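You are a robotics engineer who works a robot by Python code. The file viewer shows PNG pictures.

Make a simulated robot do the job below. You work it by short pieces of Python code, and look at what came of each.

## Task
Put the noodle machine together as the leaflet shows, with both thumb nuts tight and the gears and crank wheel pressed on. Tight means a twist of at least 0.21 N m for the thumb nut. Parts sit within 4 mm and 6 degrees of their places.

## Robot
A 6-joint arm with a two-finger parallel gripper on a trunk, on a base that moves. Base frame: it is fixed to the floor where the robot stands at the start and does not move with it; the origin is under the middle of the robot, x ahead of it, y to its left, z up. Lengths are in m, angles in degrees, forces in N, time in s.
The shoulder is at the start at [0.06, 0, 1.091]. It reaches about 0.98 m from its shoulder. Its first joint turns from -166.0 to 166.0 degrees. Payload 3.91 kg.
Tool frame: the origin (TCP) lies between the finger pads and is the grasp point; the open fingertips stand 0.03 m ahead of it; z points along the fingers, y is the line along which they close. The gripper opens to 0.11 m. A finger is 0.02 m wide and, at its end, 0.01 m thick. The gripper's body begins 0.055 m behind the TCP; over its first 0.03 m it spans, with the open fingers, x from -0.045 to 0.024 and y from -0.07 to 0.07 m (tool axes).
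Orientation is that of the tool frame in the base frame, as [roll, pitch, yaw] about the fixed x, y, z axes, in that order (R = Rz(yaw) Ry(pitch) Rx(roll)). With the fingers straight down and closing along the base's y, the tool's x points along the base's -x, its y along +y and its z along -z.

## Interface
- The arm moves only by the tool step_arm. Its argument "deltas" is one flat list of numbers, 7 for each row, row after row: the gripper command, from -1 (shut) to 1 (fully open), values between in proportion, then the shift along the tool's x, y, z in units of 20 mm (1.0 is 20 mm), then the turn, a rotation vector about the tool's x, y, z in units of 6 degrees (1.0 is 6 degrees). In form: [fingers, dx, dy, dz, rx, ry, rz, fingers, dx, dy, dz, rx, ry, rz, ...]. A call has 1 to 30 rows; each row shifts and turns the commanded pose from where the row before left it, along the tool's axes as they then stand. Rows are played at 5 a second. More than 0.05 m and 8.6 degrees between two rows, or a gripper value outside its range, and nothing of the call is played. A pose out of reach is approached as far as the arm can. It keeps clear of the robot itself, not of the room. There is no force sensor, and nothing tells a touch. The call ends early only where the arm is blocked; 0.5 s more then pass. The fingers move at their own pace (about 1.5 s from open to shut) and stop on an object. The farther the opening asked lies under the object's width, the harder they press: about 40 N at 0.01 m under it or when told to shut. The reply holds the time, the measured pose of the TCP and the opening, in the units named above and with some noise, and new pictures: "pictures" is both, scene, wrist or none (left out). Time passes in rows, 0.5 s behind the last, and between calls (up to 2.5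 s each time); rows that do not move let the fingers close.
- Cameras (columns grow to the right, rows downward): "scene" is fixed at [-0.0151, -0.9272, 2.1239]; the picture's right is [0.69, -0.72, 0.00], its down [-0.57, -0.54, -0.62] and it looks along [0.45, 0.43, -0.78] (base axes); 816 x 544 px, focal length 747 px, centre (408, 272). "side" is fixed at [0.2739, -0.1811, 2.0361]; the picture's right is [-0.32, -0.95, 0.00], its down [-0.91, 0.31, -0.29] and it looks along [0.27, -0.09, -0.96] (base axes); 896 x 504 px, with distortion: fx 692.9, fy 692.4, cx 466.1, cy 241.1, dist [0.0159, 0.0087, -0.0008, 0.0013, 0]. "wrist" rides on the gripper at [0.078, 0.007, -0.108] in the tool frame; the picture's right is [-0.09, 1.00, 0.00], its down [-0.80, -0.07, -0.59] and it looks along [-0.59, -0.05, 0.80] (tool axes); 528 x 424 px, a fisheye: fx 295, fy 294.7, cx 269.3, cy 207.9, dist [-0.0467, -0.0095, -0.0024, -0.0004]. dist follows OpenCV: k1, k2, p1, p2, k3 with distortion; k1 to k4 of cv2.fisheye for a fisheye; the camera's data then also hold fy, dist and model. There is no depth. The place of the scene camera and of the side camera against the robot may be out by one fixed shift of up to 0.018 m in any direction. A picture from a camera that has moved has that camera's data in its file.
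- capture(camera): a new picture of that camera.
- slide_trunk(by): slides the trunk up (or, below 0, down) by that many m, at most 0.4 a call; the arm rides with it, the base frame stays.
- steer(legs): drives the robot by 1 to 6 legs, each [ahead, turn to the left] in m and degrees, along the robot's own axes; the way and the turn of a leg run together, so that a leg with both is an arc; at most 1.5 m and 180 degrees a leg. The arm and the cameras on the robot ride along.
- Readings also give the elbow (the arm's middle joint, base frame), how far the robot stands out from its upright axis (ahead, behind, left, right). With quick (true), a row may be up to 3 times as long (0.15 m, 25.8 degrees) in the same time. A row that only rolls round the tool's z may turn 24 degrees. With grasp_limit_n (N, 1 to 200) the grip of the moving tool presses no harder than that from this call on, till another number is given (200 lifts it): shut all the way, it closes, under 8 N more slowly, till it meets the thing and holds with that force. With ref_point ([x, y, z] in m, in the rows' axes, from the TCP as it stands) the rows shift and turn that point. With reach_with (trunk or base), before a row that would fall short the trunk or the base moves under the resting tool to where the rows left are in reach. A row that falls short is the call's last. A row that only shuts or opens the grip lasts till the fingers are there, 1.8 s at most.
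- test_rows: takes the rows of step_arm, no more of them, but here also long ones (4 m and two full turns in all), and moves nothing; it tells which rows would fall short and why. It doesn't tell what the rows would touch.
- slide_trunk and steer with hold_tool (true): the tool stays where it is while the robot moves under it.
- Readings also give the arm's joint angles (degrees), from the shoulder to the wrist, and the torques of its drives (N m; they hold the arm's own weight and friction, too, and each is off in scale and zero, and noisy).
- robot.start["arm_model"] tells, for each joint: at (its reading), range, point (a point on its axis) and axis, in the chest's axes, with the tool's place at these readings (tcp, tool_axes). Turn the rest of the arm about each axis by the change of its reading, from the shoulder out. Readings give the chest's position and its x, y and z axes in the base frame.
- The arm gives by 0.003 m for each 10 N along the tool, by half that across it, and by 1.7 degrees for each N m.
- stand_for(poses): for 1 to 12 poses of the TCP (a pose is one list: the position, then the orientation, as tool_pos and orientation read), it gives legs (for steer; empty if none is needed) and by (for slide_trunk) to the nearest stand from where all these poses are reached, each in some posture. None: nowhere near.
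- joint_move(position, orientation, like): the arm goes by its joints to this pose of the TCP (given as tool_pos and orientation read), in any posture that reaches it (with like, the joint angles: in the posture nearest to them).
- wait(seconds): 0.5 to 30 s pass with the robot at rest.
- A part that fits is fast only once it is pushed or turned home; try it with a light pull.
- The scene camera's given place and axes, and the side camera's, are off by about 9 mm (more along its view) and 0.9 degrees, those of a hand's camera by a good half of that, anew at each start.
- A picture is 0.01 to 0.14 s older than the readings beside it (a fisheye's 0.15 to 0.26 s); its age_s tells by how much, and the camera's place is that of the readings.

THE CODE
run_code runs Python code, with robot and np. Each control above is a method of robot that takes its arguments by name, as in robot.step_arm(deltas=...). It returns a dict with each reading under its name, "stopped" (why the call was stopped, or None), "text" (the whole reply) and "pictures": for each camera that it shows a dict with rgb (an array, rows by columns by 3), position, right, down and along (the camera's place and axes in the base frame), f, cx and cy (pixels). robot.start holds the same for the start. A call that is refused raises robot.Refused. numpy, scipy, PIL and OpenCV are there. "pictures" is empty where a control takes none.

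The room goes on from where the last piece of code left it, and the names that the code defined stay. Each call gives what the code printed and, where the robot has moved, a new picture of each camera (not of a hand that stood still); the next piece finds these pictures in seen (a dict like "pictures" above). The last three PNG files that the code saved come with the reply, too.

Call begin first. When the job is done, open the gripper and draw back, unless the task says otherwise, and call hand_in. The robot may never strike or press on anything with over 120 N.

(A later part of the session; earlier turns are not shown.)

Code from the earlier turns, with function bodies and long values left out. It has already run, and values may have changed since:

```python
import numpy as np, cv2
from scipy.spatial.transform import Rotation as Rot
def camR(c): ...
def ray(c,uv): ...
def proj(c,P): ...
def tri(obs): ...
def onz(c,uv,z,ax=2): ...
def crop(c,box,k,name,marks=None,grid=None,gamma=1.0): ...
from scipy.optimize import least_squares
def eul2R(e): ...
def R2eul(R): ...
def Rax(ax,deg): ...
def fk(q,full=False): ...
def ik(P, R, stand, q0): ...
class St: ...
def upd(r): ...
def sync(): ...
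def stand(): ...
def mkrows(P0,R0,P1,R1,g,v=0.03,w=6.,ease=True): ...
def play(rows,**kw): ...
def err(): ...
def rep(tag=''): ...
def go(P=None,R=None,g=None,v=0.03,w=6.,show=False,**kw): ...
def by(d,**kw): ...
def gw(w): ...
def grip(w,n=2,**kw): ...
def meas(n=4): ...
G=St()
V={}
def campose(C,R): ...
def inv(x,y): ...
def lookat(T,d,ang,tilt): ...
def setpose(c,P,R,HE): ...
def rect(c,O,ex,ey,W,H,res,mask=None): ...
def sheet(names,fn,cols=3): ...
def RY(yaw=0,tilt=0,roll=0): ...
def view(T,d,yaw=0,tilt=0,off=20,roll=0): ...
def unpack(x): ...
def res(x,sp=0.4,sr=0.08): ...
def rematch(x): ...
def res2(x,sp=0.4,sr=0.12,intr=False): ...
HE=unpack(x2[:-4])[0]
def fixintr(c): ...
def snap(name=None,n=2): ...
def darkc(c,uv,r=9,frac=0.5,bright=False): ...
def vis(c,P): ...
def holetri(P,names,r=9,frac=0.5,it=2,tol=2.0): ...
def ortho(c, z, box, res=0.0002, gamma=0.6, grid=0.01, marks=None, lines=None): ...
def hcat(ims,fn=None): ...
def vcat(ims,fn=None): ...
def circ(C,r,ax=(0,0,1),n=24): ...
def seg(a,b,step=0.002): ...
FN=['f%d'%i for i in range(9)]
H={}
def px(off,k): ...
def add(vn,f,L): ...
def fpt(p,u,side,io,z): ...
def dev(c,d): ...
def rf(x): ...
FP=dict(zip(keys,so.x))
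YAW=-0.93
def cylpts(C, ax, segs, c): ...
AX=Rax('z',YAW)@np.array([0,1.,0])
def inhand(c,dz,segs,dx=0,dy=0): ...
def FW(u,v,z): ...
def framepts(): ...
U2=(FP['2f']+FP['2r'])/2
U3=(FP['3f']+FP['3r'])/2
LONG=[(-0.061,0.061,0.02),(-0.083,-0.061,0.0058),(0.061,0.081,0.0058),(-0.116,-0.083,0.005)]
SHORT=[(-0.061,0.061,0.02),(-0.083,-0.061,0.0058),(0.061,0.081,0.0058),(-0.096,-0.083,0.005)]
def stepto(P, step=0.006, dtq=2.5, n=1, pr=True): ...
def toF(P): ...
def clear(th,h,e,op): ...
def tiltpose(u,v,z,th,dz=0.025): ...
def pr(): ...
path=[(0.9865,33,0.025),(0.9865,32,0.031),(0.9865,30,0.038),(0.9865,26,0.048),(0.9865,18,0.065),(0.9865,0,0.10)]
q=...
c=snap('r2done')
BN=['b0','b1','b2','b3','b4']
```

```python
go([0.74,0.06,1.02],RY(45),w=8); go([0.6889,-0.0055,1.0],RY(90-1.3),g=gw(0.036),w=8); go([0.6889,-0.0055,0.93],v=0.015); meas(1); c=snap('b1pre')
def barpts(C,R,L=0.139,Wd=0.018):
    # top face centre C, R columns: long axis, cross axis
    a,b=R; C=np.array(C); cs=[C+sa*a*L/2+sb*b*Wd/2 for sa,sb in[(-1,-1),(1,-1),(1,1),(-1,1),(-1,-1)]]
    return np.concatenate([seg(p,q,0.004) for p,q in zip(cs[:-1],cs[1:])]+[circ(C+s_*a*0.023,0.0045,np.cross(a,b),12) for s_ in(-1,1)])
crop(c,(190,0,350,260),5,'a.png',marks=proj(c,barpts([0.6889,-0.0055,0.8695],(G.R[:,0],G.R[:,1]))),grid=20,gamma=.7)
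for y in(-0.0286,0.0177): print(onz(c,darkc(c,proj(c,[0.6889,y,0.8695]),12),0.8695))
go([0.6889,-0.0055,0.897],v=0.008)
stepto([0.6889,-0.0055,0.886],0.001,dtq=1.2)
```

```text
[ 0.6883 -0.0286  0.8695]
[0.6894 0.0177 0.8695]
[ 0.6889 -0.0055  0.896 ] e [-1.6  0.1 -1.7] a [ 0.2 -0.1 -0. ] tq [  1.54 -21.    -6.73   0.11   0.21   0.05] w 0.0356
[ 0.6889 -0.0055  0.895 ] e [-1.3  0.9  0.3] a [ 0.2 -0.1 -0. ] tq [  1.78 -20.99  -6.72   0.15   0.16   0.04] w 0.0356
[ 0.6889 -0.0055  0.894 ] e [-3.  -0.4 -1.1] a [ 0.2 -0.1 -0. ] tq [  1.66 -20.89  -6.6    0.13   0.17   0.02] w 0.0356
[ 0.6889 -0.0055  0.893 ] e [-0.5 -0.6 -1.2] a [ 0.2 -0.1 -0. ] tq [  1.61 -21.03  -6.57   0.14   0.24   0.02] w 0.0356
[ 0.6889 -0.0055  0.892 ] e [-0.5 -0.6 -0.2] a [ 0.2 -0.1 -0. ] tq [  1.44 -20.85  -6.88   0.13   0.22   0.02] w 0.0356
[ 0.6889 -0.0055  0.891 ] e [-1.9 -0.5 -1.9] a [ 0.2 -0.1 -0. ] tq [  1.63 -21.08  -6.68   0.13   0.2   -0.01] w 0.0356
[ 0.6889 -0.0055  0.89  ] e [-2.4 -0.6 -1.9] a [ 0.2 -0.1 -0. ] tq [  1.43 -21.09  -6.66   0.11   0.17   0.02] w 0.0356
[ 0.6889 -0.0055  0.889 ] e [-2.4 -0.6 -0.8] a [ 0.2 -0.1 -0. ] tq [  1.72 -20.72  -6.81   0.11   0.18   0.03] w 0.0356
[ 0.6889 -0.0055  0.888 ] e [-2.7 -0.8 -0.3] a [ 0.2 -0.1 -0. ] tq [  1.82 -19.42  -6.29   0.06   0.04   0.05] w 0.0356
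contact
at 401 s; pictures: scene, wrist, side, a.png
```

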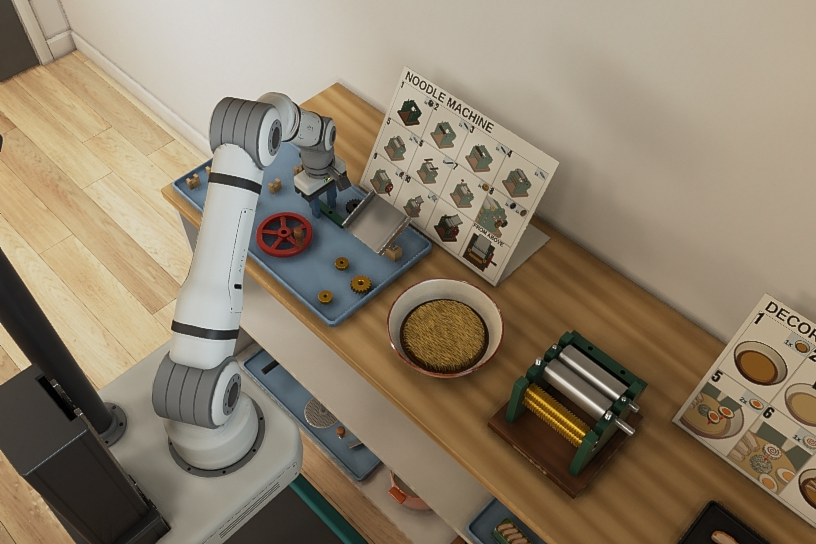

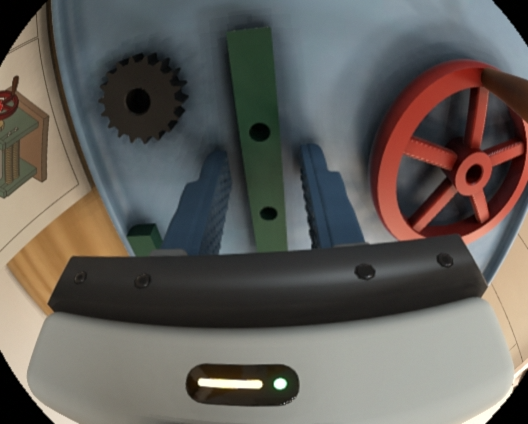

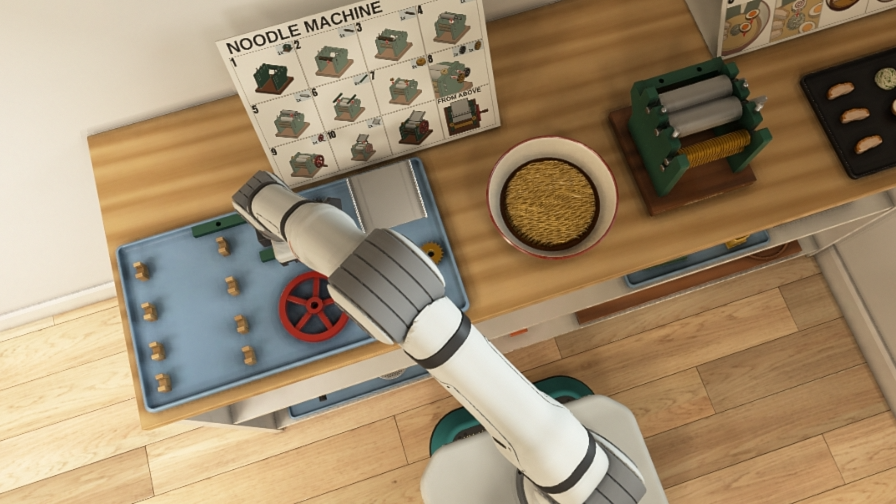

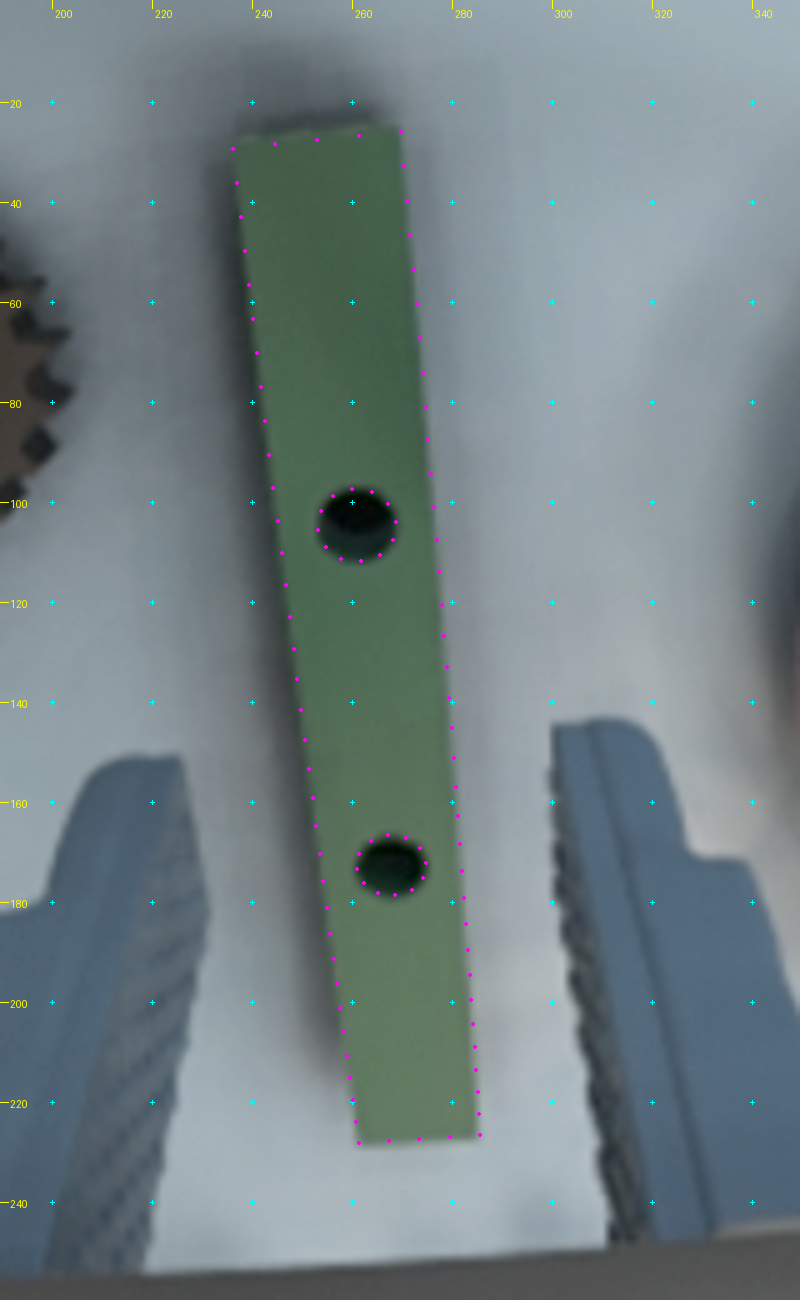

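```python
go([0.6889,-0.0055,0.890],v=0.002); grip(0.0,3); meas(1); pr(); snap('b1g')
by([0,0,0.02],v=0.008); by([0,0.02,0.08]); meas(1); pr(); c=snap('b1up')
def toolcam(c): return setpose(dict(c),np.zeros(3),np.eye(3),HE)
def inbar(c,dz=0.0205):
    ct=toolcam(c); return [onz(ct,darkc(ct,proj(ct,[x,0,dz]),14),dz) for x in(0.023,-0.023)]
print(inbar(V['b1g']))
ct=toolcam(c); crop(c,(190,0,350,260),5,'a.png',marks=proj(ct,barpts([0,0,0.0205],([1,0,0],[0,1,0]) if 0 else (np.array([1.,0,0]),np.array([0,1.,0])))),grid=20,gamma=.7)
```

```text
[ 0.6889 -0.0055  0.89  ] e [-2.4 -0.9 -1.9] a [ 0.2 -0.1 -0. ] tq [  1.25 -20.41  -7.    -0.16   0.36   0.08] w 0.0174
[0.6889 0.0145 0.99  ] e [-1.7  0.8 -2.1] a [ 0.2 -0.1 -0. ] tq [  1.73 -20.93  -8.34   0.12   0.19   0.04] w 0.0174
[array([0.0222, 0.0004, 0.0205]), array([-0.0247,  0.0003,  0.0205])]
at 406 s; pictures: scene, wrist, side, a.png
```

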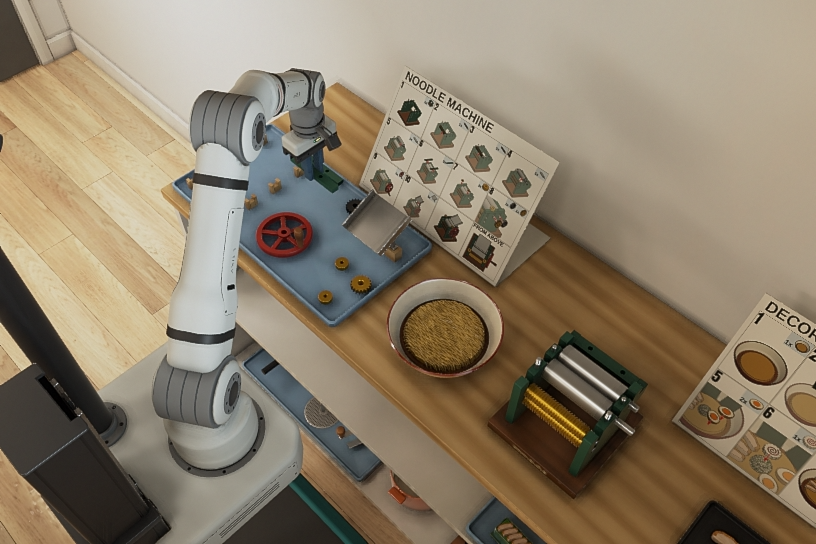

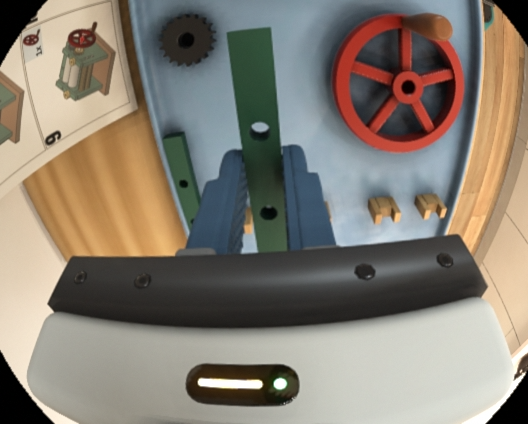

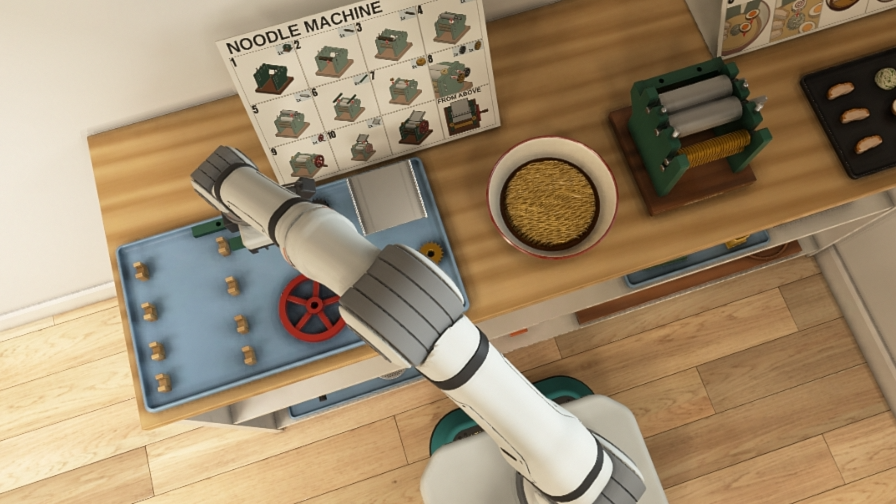

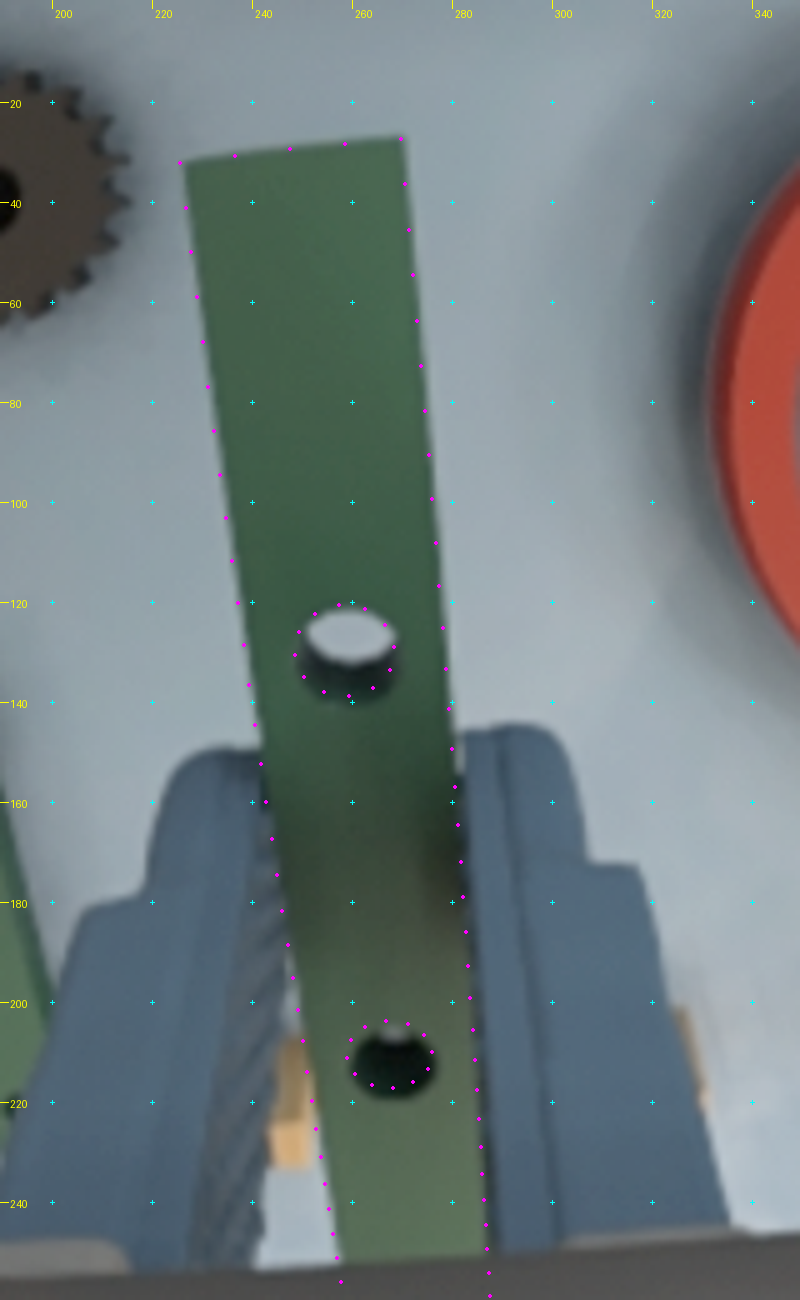

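```python
lib6 = r'''
from scipy.ndimage import map_coordinates, gaussian_filter
BODY=np.zeros((424,528),np.uint8); cv2.circle(BODY,(269,208),288,255,-1)
cv2.fillPoly(BODY,[np.array([[0,250],[60,246],[270,243],[470,226],[528,225],[528,424],[0,424]])],0); BODY[:4]=0; BODY[:,:4]=0; BODY[:,-4:]=0
def hitbox(O,P,lo,hi):
    d=P-O; d=np.where(abs(d)<1e-12,1e-12,d); t1=(np.array(lo)-O)/d; t2=(np.array(hi)-O)/d
    a=np.minimum(t1,t2).max(1); b=np.maximum(t1,t2).min(1); return (a<b)&(a<1)&(b>0)
def hitcyl(O,P,C,ax,r,a,b):
    ax=np.array(ax,float); d=P-O; o=O-np.array(C); da=d@ax; oa=o@ax; dp=d-np.outer(da,ax); op=o-oa*ax
    A=(dp**2).sum(1)+1e-15; B=dp@op; Cc=op@op-r*r; D=B*B-A*Cc; s=np.sqrt(np.maximum(D,0))
    da=np.where(abs(da)<1e-12,1e-12,da); u1=(a-oa)/da; u2=(b-oa)/da
    lo=np.maximum((-B-s)/A,np.minimum(u1,u2)); hi=np.minimum((-B+s)/A,np.maximum(u1,u2)); return (D>0)&(lo<hi)&(lo<1)&(hi>0)
def lin(a,b,n):
    a=np.array(a,float); b=np.array(b,float); t=(np.arange(n)+.5)/n; return a+np.outer(t,b-a),np.tile((b-a)/np.linalg.norm(b-a),(n,1))
def cir(C,r,n,ax=2):
    t=np.arange(n)*2*np.pi/n; i,j=[(1,2),(2,0),(0,1)][ax]; P=np.tile(np.array(C,float),(n,1)); T=np.zeros((n,3))
    P[:,i]+=r*np.cos(t); P[:,j]+=r*np.sin(t); T[:,i]=-np.sin(t); T[:,j]=np.cos(t); return P,T
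def fedges(p):
    E=[]; zt=p['zt']; m=0.003
    for sg in(-1,1):
        for v in(sg*p['i'],sg*p['o']):
            for a,b,n in [('uF','1f',5),('1r','2f',10),('2r','3f',8),('3r','uB',5)]: E.append(lin((p[a]+m,v,zt),(p[b]-m,v,zt),n))
            for k in '123':
                zb=p['b'+k]; E.append(lin((p[k+'f']+.002,v,zb),(p[k+'r']-.002,v,zb),3))
                for s_ in 'fr': E.append(lin((p[k+s_],v,zb+.003),(p[k+s_],v,zt-.006),10 if k=='1' else 4))
            E.append(lin((p['uF'],v,0.885),(p['uF'],v,zt-.004),20))
        E.append(lin((p['uF'],sg*(p['i']+.002),zt),(p['uF'],sg*(p['o']-.002),zt),4))
        E.append(lin((p['uB'],sg*(p['i']+.002),zt),(p['uB'],sg*(p['o']-.002),zt),4))
        E.append(lin((p['cf']+.003,sg*p['o'],p['zc']),(p['cr']-.002,sg*p['o'],p['zc']),5))
        E.append(cir((p['hu'],sg*p['hv'],p['zc']),p['hr'],12))
        vm=sg*(p['i']+p['o'])/2
        E.append(cir((p['us'],vm,p['zs']),p['rs'],12)); E.append(cir((p['up'],vm,p['zp']),p['rp'],12))
    E.append(lin((p['cf'],-.06,p['zc']),(p['cf'],.06,p['zc']),20)); E.append(lin((p['cr'],-.06,p['zc']),(p['cr'],.06,p['zc']),20))
    return np.concatenate([e[0] for e in E]),np.concatenate([e[1] for e in E])
def f2w(p,L): return L@Rax('z',p['yaw']).T+np.array([p['X'],p['Y'],0])
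def w2f(p,W): return (W-np.array([p['X'],p['Y'],0]))@Rax('z',p['yaw'])
def fvis(p,c,L,parts=(),held=()):
    O=w2f(p,c['position']); occ=np.zeros(len(L),bool); e=0.0006
    for sg in(-1,1):
        v0,v1=sorted([sg*p['i'],sg*p['o']])
        for a,b,z in [('uF','1f','zt'),('uF','uB','b1'),('1r','2f','zt'),('1r','uB','b2'),('2r','3f','zt'),('3r','uB','zt')]:
            occ|=hitbox(O,L,(p[a]+e,v0+e,0.87),(p[b]-e,v1-e,p[z]-e))
        vm=(v0+v1)/2
        occ|=hitcyl(O,L,(p['us'],vm,0),(0,0,1),0.0036,p['zt'],p['zs']-e)|hitcyl(O,L,(0,vm,0),(0,0,1),0.0036,p['zt'],p['zp']-e)
    occ|=hitbox(O,L,(p['cf']+e,-p['o']+e,0.958),(p['cr']-e,p['o']-e,p['zc']-e))
    for o in parts: occ|=hitbox(O,L,*o[1:]) if o[0]=='b' else hitcyl(O,L,*o[1:])
    W=f2w(p,L); T=(W-c['cP'])@c['cR']; w=c['w']/2
    for sg in(-1,1):
        y0,y1=sorted([sg*(w-0.0015),sg*(w+0.018)]); occ|=hitbox(HE[0],T,(-0.012,y0,-0.06),(0.012,y1,0.032))
    for o in held: occ|=hitbox(HE[0],T,*o[1:]) if o[0]=='b' else hitcyl(HE[0],T,*o[1:])
    uv=proj(c,W); ok=(uv[:,0]>4)&(uv[:,0]<523)&(uv[:,1]>4)&(uv[:,1]<419)
    ok[ok]=BODY[uv[ok,1].astype(int),uv[ok,0].astype(int)]>0
    return ok&~occ
def findedge(c,W,T,rng,thr=0.03):
    if 'lg' not in c: c['lg']=np.stack([gaussian_filter(np.sqrt(c['rgb'][...,k].astype(float)+8)/8,0.6) for k in range(3)])
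    uv=proj(c,W).reshape(-1,2); t=proj(c,W+T*0.0005).reshape(-1,2)-uv; ln=np.linalg.norm(t,axis=1); t/=np.maximum(ln,1e-9)[:,None]; n=np.c_[-t[:,1],t[:,0]]
    s=np.arange(-rng-1,rng+1.01,0.25); pr_=0
    for a in(-1,0,1):
        q=uv[:,None]+s[None,:,None]*n[:,None]+a*t[:,None]
        pr_=pr_+np.stack([map_coordinates(c['lg'][k],[q[...,1],q[...,0]],order=3,mode='nearest') for k in range(3)],-1)/3
    g=np.linalg.norm(pr_[:,4:]-pr_[:,:-4],axis=2); sc_=s[2:-2]
    pk=np.zeros_like(g,bool); pk[:,1:-1]=(g[:,1:-1]>=g[:,:-2])&(g[:,1:-1]>g[:,2:])
    k=np.argmax(np.where(pk,g*np.exp(-(sc_/rng)**2),0),1).clip(1,len(sc_)-2); i=np.arange(len(k))
    a,b,d=g[i,k-1],g[i,k],g[i,k+1]; off=sc_[k]+0.25*0.5*(a-d)/np.minimum(a-2*b+d,-1e-9)
    ok=pk[i,k]&(b>thr)&(ln>0.15)
    return uv+n*off[:,None],n,ok,np.minimum(b/0.1,1)
def devc(c,d):
    return setpose(dict(c),c['cP']+d[:3]/1000,Rot.from_rotvec(np.radians(d[3:])).as_matrix()@c['cR'],HE)
def locate(c,parts=(),held=(),d0=None,sig=(2,2,1.5,.2,.2,.3),show=None,rngs=(5,3,2,1.5),extra=None):
    d=np.zeros(6) if d0 is None else np.array(d0,float); L,T=fedges(FP)
    if extra is not None: L=np.r_[L,extra[0]]; T=np.r_[T,extra[1]]
    W=f2w(FP,L); T=T@Rax('z',FP['yaw']).T
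    for rng in rngs:
        cc=devc(c,d); v=fvis(FP,cc,L,parts,held); q,n,ok,w=findedge(cc,W[v],T[v],rng); c['lg']=cc['lg']; Wv=W[v][ok]; q=q[ok]; n=n[ok]; w=w[ok]
        so=least_squares(lambda x:np.r_[((proj(devc(c,x),Wv)-q)*n).sum(1)*w/0.6,x/np.array(sig)],d,loss='cauchy'); d=so.x
    cov=np.linalg.inv(so.jac.T@so.jac); r=so.fun[:-6]/w*0.6
    print('locate: true-cmd',d.round(2),'sd',np.sqrt(np.diag(cov)).round(2),'n',len(r),'mad',round(float(np.median(abs(r))),2))
    if show: crop(c,show[1],show[2],show[0],marks=proj(devc(c,d),W[v]),gamma=.7)
    return d
'''
open('lib6.py','w').write(lib6); exec(lib6)
FP0=dict(FP); FP.update(cf=0.0605,cr=0.080,zc=0.979,hu=0.0688,hv=0.035,hr=0.0042,rs=0.004,rp=0.004,up=0.0)
fk_=[k for k in FP if k not in('zb','up')]; D=np.zeros((9,6)); 
for rng in(3,2,1.5,1.5):
    L,T=fedges(FP); dat=[]
    for n,d in zip(FN,D):
        cc=devc(V[n],d); v=np.where(fvis(FP,cc,L))[0]; q,nn_,ok,w=findedge(cc,f2w(FP,L[v]),T[v]@Rax('z',FP['yaw']).T,rng); dat.append((v[ok],q[ok],nn_[ok],w[ok]))
    def rf(x):
        p=dict(FP); p.update(zip(fk_,x)); DD=x[len(fk_):].reshape(-1,6); W=f2w(p,fedges(p)[0])
        return np.r_[np.concatenate([((proj(devc(V[n],d),W[v])-q)*nn_).sum(1)*w/0.5 for n,d,(v,q,nn_,w) in zip(FN,DD,dat)]),(DD/[.5,.5,.4,.12,.12,.18]).ravel()]
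    so=least_squares(rf,np.r_[[FP[k] for k in fk_],D.ravel()],loss='cauchy',x_scale='jac',max_nfev=15); FP.update(zip(fk_,so.x)); D=so.x[len(fk_):].reshape(-1,6)
print({k:round(float(v),4) for k,v in FP.items()}); print(D.round(2),len(so.fun),np.median(abs(so.fun))*.5)
d=locate(V['f5'],show=('a.png',(130,0,400,210),5))
```

```text
{'X': 0.6558, 'Y': -0.7162, 'yaw': -0.9077, 'i': 0.0642, 'o': 0.0799, 'zt': 1.0096, 'zb': 0.8742, 'b1': 0.9387, 'b2': 0.9786, 'b3': 0.9783, 'zs': 1.0371, 'zp': 1.0225, 'uF': -0.0976, 'uB': 0.0512, 'us': -0.0463, '1f': -0.0759, '1r': -0.0625, '2f': -0.0257, '2r': -0.0127, '3f': 0.0166, '3r': 0.0296, 'cf': 0.058, 'cr': 0.0798, 'zc': 0.9794, 'hu': 0.0691, 'hv': 0.0351, 'hr': 0.004, 'rs': 0.0038, 'rp': 0.0041, 'up': 0.0}
[[ 0.41 -0.55 -0.53  0.03  0.01 -0.11]
 [ 0.07  0.25  0.34  0.04 -0.02 -0.06]
 [-0.24 -0.47 -0.15  0.34 -0.18 -0.08]
 [ 0.23  0.29 -0.13  0.38 -0.13 -0.06]
 [ 0.24  0.03  0.    0.2  -0.11 -0.11]
 [ 0.15  0.01  0.14  0.02  0.05  0.09]
 [-0.29 -0.14  0.15 -0.1   0.07  0.08]
 [-0.22 -0.05 -0.37 -0.03  0.03  0.09]
 [-0.45  0.29  0.27  0.17 -0.28  0.11]] 2719 0.16395004117324372
locate: true-cmd [0.17 0.03 0.17 0.01 0.06 0.09] sd [0.18 0.15 0.17 0.07 0.07 0.04] n 392 mad 0.19
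at 406 s; pictures: a.png
```

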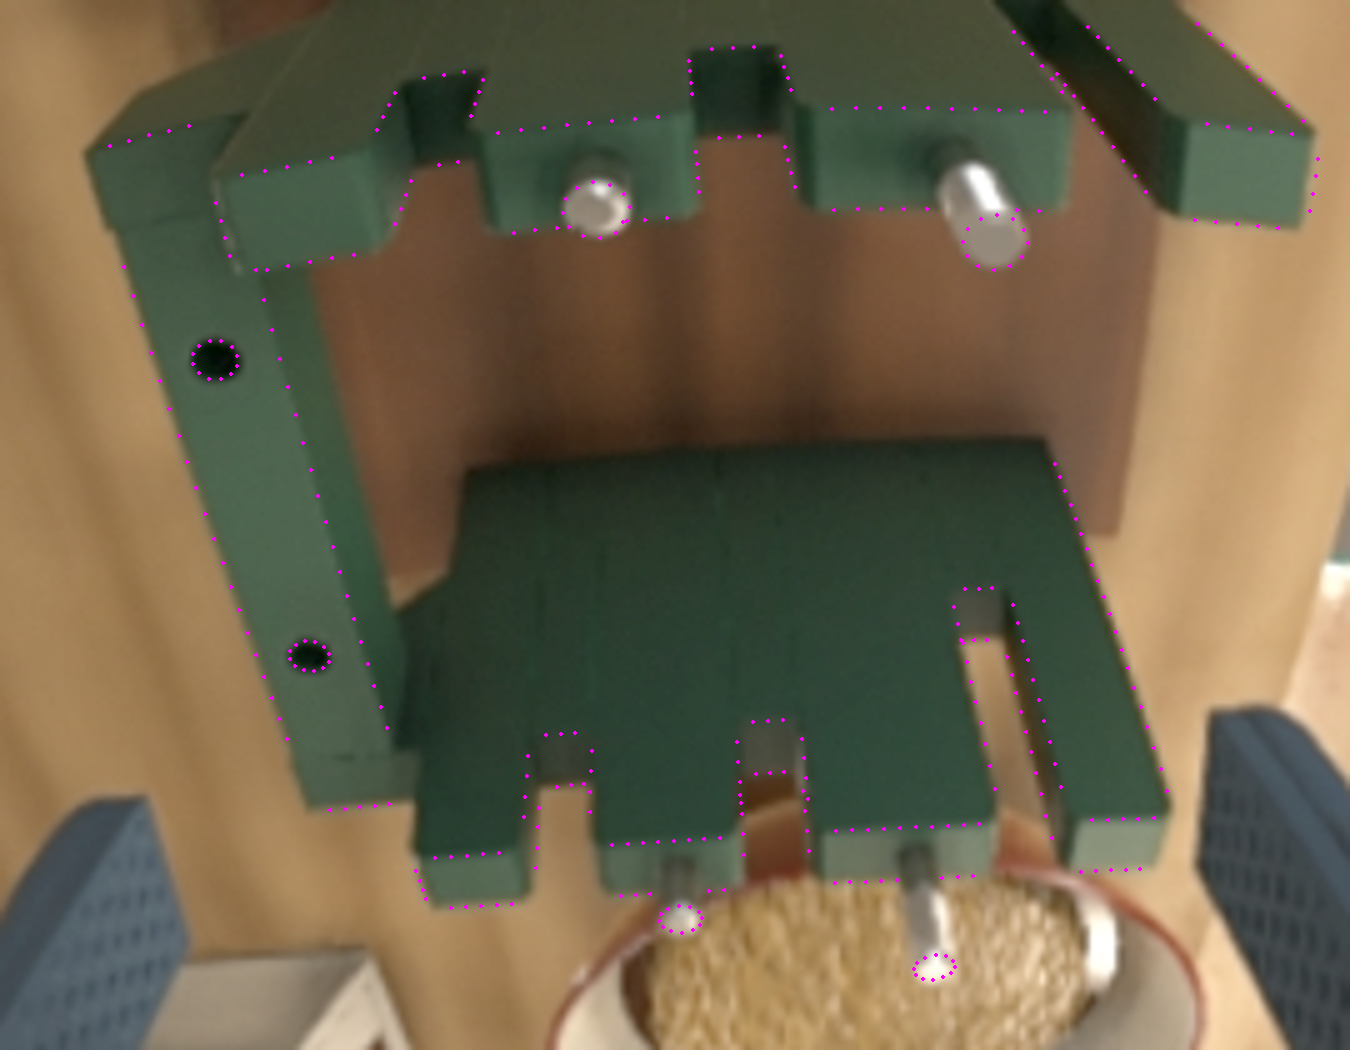

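```python
U1=(FP['1f']+FP['1r'])/2; U2=(FP['2f']+FP['2r'])/2; U3=(FP['3f']+FP['3r'])/2; VM=(FP['i']+FP['o'])/2; ZR=0.9845
PARTS=[('c',(U1,0,0.945),(0,1,0),0.015,-0.063,0.063),('c',(U1,0,0.973),(0,1,0),0.015,-0.063,0.063),('c',(U2,0,ZR),(0,1,0),0.021,-0.063,0.063),('c',(U3,0,ZR),(0,1,0),0.021,-0.063,0.063),
('c',(U1,0,0.945),(0,1,0),0.0075,-0.083,0.083),('c',(U1,0,0.973),(0,1,0),0.0075,-0.083,0.083),('c',(U2,0,ZR),(0,1,0),0.008,-0.118,0.083),('c',(U3,0,ZR),(0,1,0),0.008,-0.098,0.083)]
HBAR=[('b',(-0.072,-0.0105,0.0175),(0.072,0.0105,0.031))]
R0F=RY(FP['yaw']); UB=FP['us']/2
go([0.66,0.0,1.14]); go([0.6,-0.3,1.15],RY(45),w=8); go(FW(UB,VM,1.14),R0F,w=8); go(FW(UB,VM-0.03,1.075),v=0.015); meas(1); c=snap('bL0')
d=locate(c,PARTS,HBAR,show=('a.png',(20,0,380,260),4))
go(FW(UB,VM,1.075),v=0.008); meas(1); c=snap('bL1')
d=locate(c,PARTS,HBAR,show=('b.png',(20,0,380,260),4))
```

```text
locate: true-cmd [-1.31 -0.64 -1.1   0.01 -0.01  0.02] sd [0.19 0.22 0.28 0.16 0.08 0.07] n 202 mad 0.18
locate: true-cmd [-0.63 -0.47 -0.44  0.07  0.01 -0.02] sd [0.28 0.38 0.46 0.2  0.08 0.08] n 167 mad 0.13
at 420 s; pictures: scene, wrist, side, a.png, b.png
```

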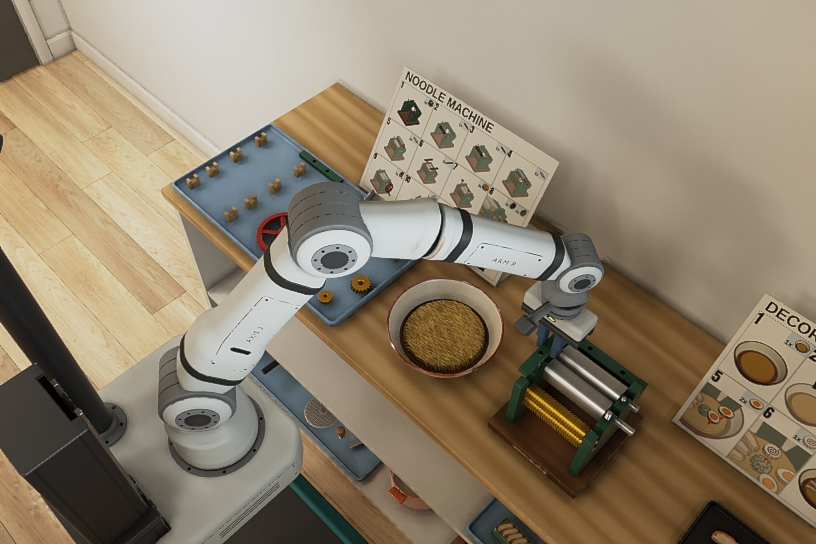

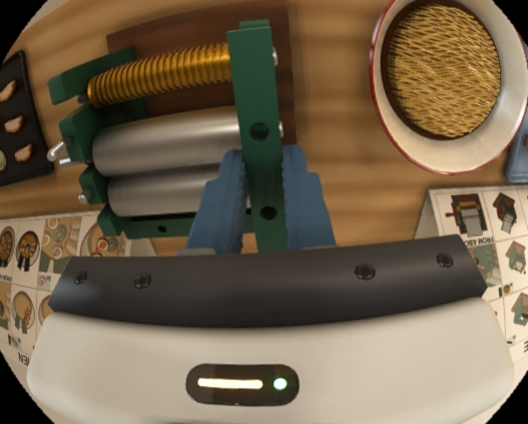

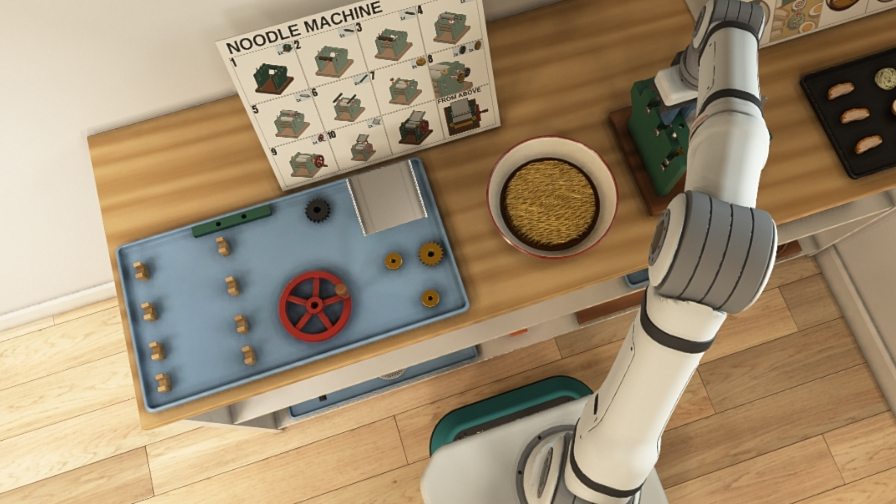

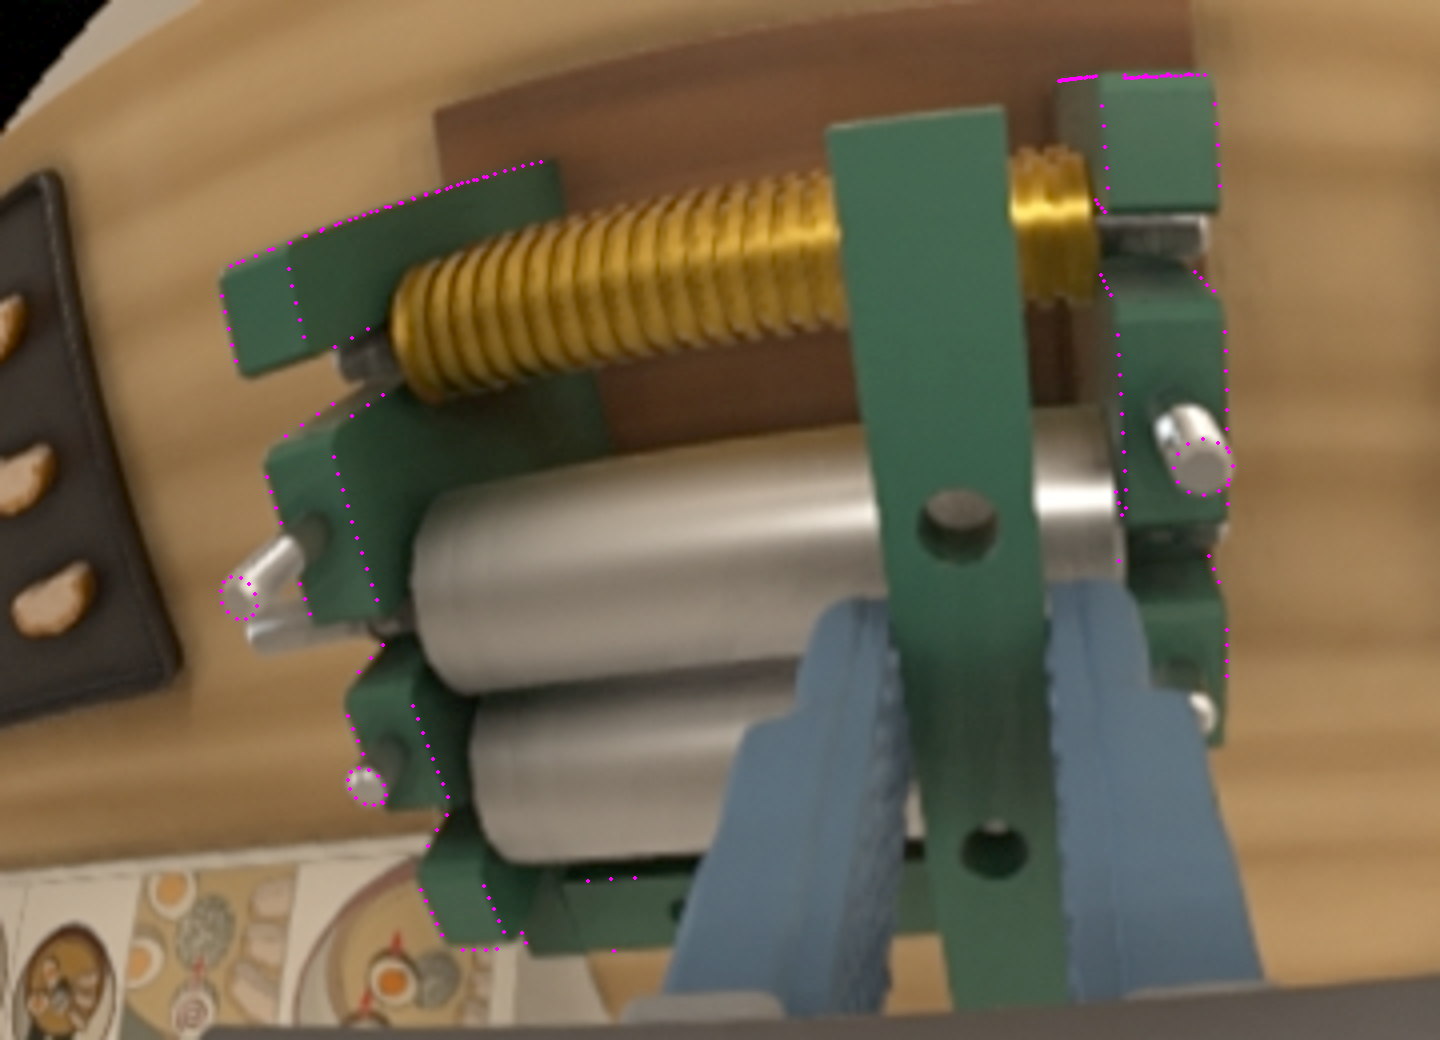

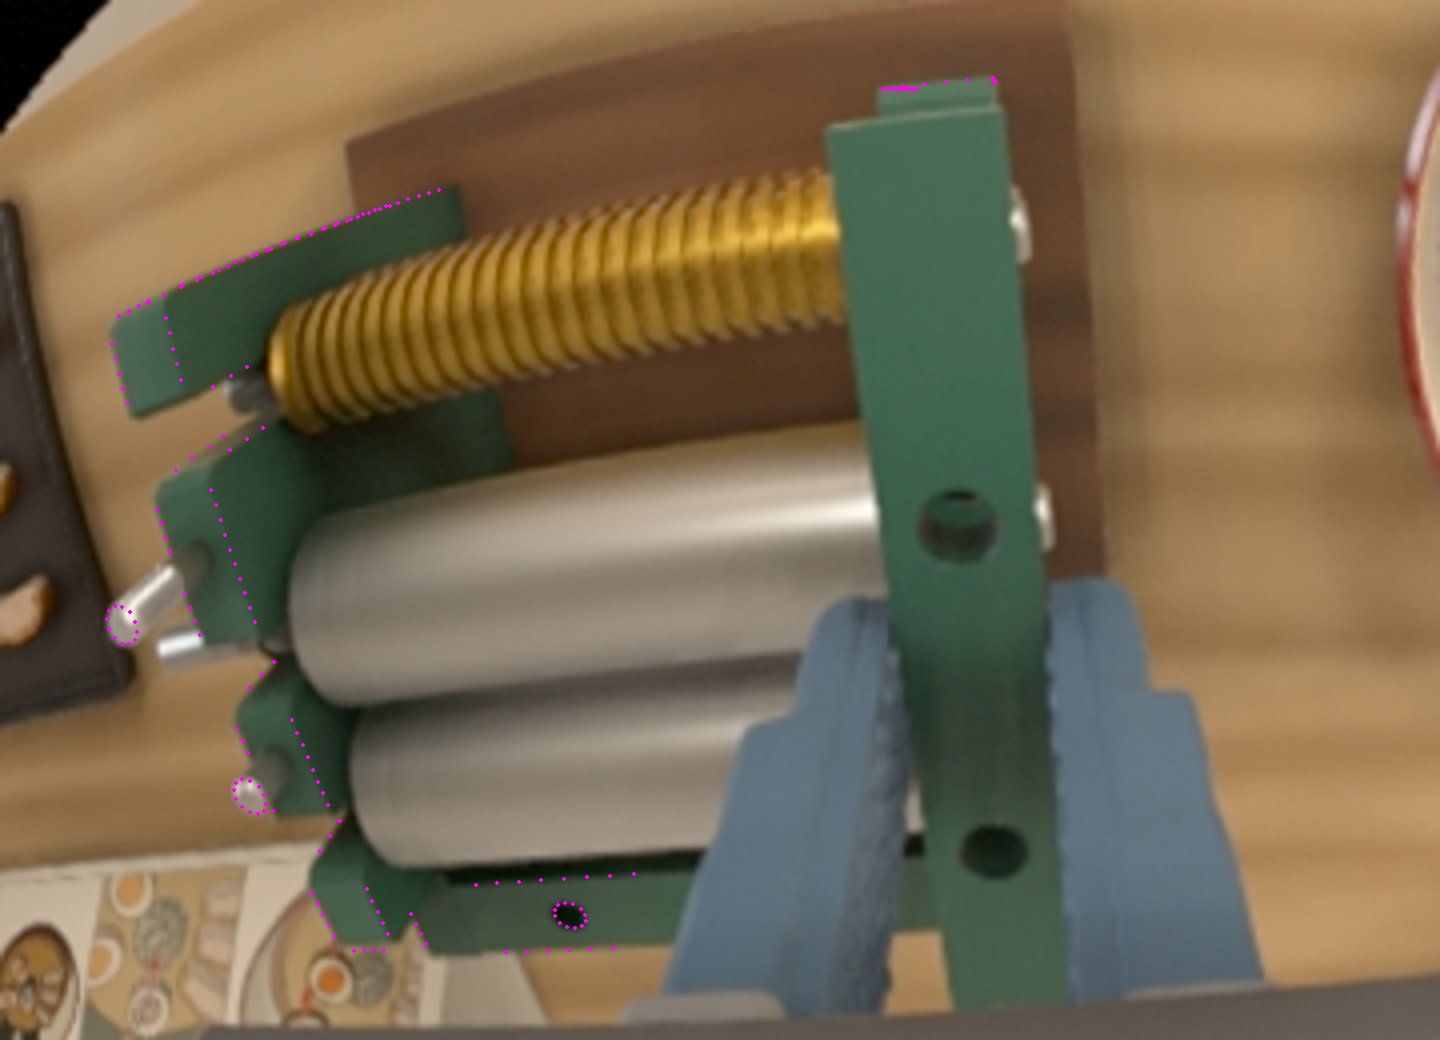

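```python
off=np.array([0.0008,0.00015,0])
go(FW(UB,VM,1.072)+off,v=0.002)
ok=stepto(FW(UB,VM,1.036)+off,0.002,dtq=2.5)
c=snap('bL2'); d=locate(c,PARTS,HBAR,show=('b.png',(120,0,380,260),4))
```

```text
[ 0.6347 -0.6436  1.07  ] e [-2.7 -0.4 -0.5] a [ 0.2 -0.   0.2] tq [  1.34 -18.98  -9.08   0.1    0.17   0.06] w 0.0174
[ 0.6347 -0.6436  1.068 ] e [-2.3 -0.1 -0.5] a [ 0.2 -0.   0.2] tq [  1.73 -18.84  -9.27   0.06   0.21   0.04] w 0.0174
[ 0.6347 -0.6436  1.066 ] e [-1.7 -0.3 -1.2] a [ 0.2 -0.   0.2] tq [  1.63 -19.06  -9.01   0.13   0.22   0.01] w 0.0174
[ 0.6347 -0.6436  1.064 ] e [-2.5  0.7 -0.8] a [ 0.2 -0.   0.2] tq [  1.76 -19.18  -9.08   0.13   0.17   0.02] w 0.0174
[ 0.6347 -0.6436  1.062 ] e [-2.8 -0.4 -1.2] a [ 0.2 -0.   0.2] tq [  1.65 -19.17  -9.09   0.12   0.18   0.07] w 0.0174
[ 0.6347 -0.6436  1.06  ] e [-2.  -0.3 -0.6] a [ 0.2 -0.   0.2] tq [  1.86 -19.13  -9.04   0.12   0.18   0.03] w 0.0174
[ 0.6347 -0.6436  1.058 ] e [-2.5  0.2 -0.5] a [ 0.2 -0.   0.2] tq [  1.71 -18.79  -8.98   0.19   0.2    0.01] w 0.0174
[ 0.6347 -0.6436  1.056 ] e [-2.3  0.9 -0.1] a [ 0.2 -0.   0.2] tq [  1.56 -18.88  -8.8    0.12   0.23   0.04] w 0.0174
[ 0.6347 -0.6436  1.054 ] e [-2.5 -0.3  0.6] a [ 0.2 -0.   0.2] tq [  1.7  -19.26  -9.07   0.08   0.21   0.05] w 0.0174
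[ 0.6347 -0.6436  1.052 ] e [-1.8 -1.  -0.3] a [ 0.2 -0.   0.2] tq [  1.64 -19.11  -8.92   0.11   0.22   0.03] w 0.0174
[ 0.6347 -0.6436  1.05  ] e [-2.9  0.4 -1.1] a [ 0.2 -0.   0.2] tq [  1.51 -18.99  -9.13   0.14   0.18   0.07] w 0.0174
[ 0.6347 -0.6436  1.048 ] e [-3.  -0.2 -0.4] a [ 0.2 -0.   0.2] tq [  1.5  -19.12  -8.7    0.09   0.2    0.01] w 0.0174
[ 0.6347 -0.6436  1.046 ] e [-2.8  0.9  0. ] a [ 0.2 -0.   0.2] tq [  1.51 -18.92  -8.53   0.13   0.28   0.  ] w 0.0174
[ 0.6347 -0.6436  1.044 ] e [-2.   0.3 -0.7] a [ 0.2 -0.   0.2] tq [  1.63 -19.07  -8.91   0.16   0.19   0.06] w 0.0174
[ 0.6347 -0.6436  1.042 ] e [-2.2 -0.3  0.6] a [ 0.2 -0.   0.2] tq [  1.67 -19.32  -9.     0.13   0.23   0.02] w 0.0174
[ 0.6347 -0.6436  1.04  ] e [-1.6  0.2  1.2] a [ 0.2 -0.1  0.2] tq [  1.77 -18.05  -7.29   0.34  -0.06  -0.05] w 0.0174
[ 0.6347 -0.6436  1.038 ] e [-1.6  0.6  3.1] a [-0.  -0.1  0.1] tq [  2.08 -15.93  -6.08   0.49  -0.43  -0.13] w 0.0174
contact
locate: true-cmd [-1.2  -0.56  1.84 -0.2  -0.17 -0.09] sd [0.14 0.12 0.27 0.11 0.08 0.06] n 156 mad 0.19
at 438 s; pictures: scene, wrist, side, b.png
```

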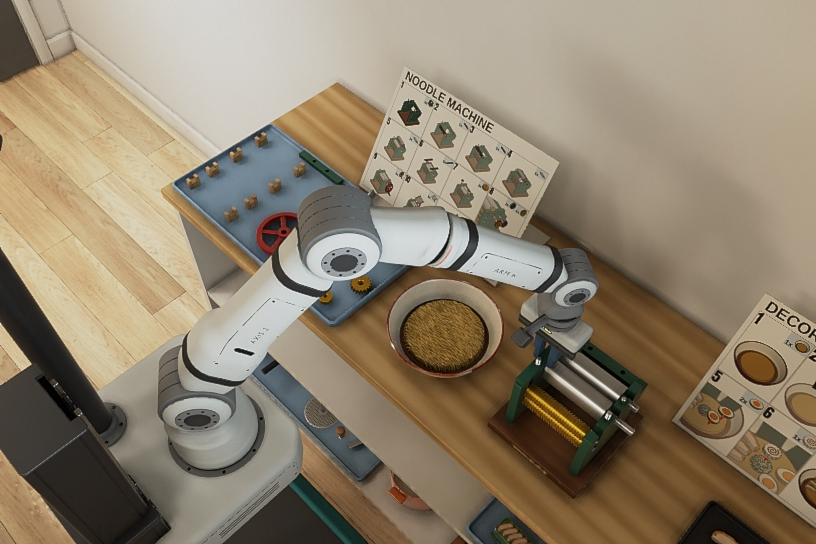

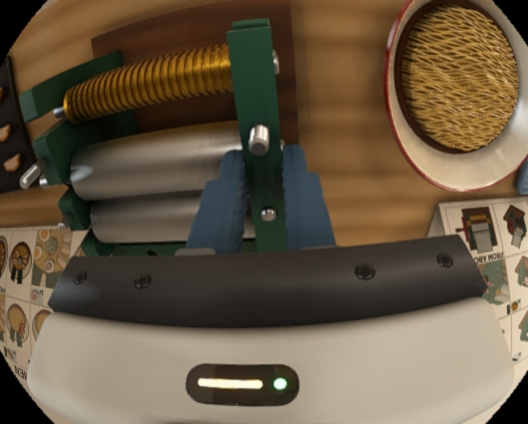

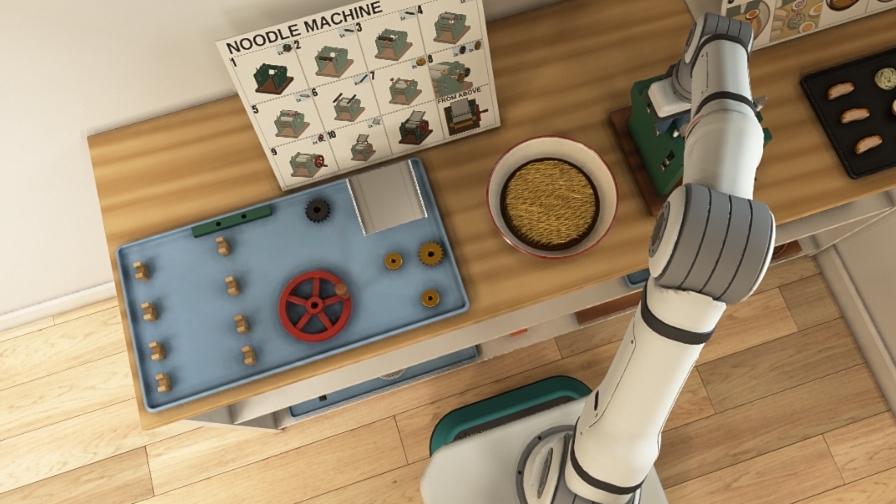

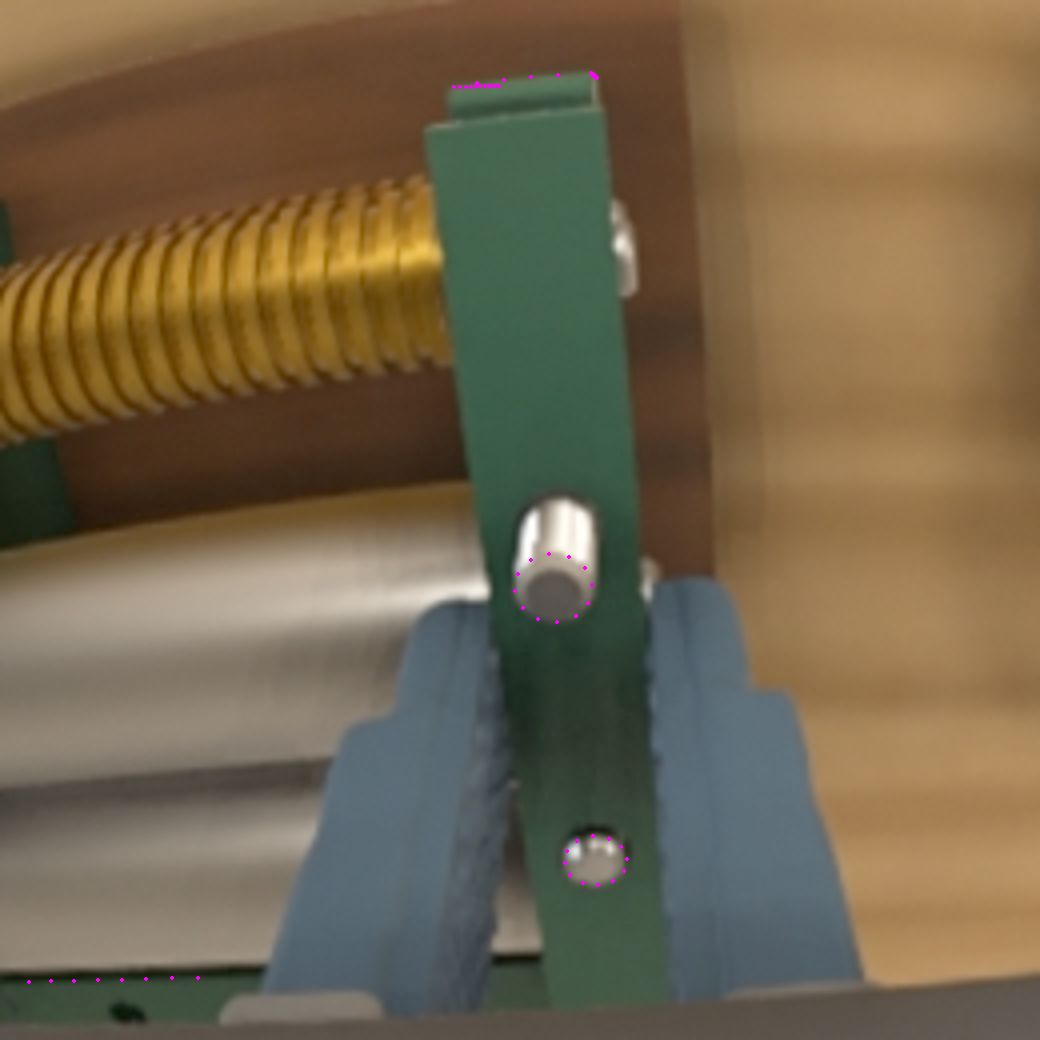

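```python
by([0,0,0.002]); grip(0.034,3); by([0,0,0.06],v=0.015); go([0.62,-0.55,1.15],g=gw(0.076)); go([0.64,0.05,1.13],RY(-1.1)); go([0.7675,0.097,1.0]); go([0.7675,0.097,0.93],v=0.015); meas(1); c=snap('b2pre')
for y in(0.0738,0.1198): print(onz(c,darkc(c,proj(c,[0.773,y,0.8695]),12),0.8695))
tips=np.concatenate([seg(G.P+G.R@[a,sg*0.038,0],G.P+G.R@[a,sg*0.048,0]) for a in(-.01,.01) for sg in(-1,1)]); tips[:,2]=0.8695
crop(c,(120,60,420,220),4,'a.png',marks=proj(c,tips),grid=20,gamma=.7)
```

```text
[0.7731 0.0736 0.8695]
[0.774  0.1199 0.8695]
at 453 s; pictures: scene, wrist, side, a.png
```

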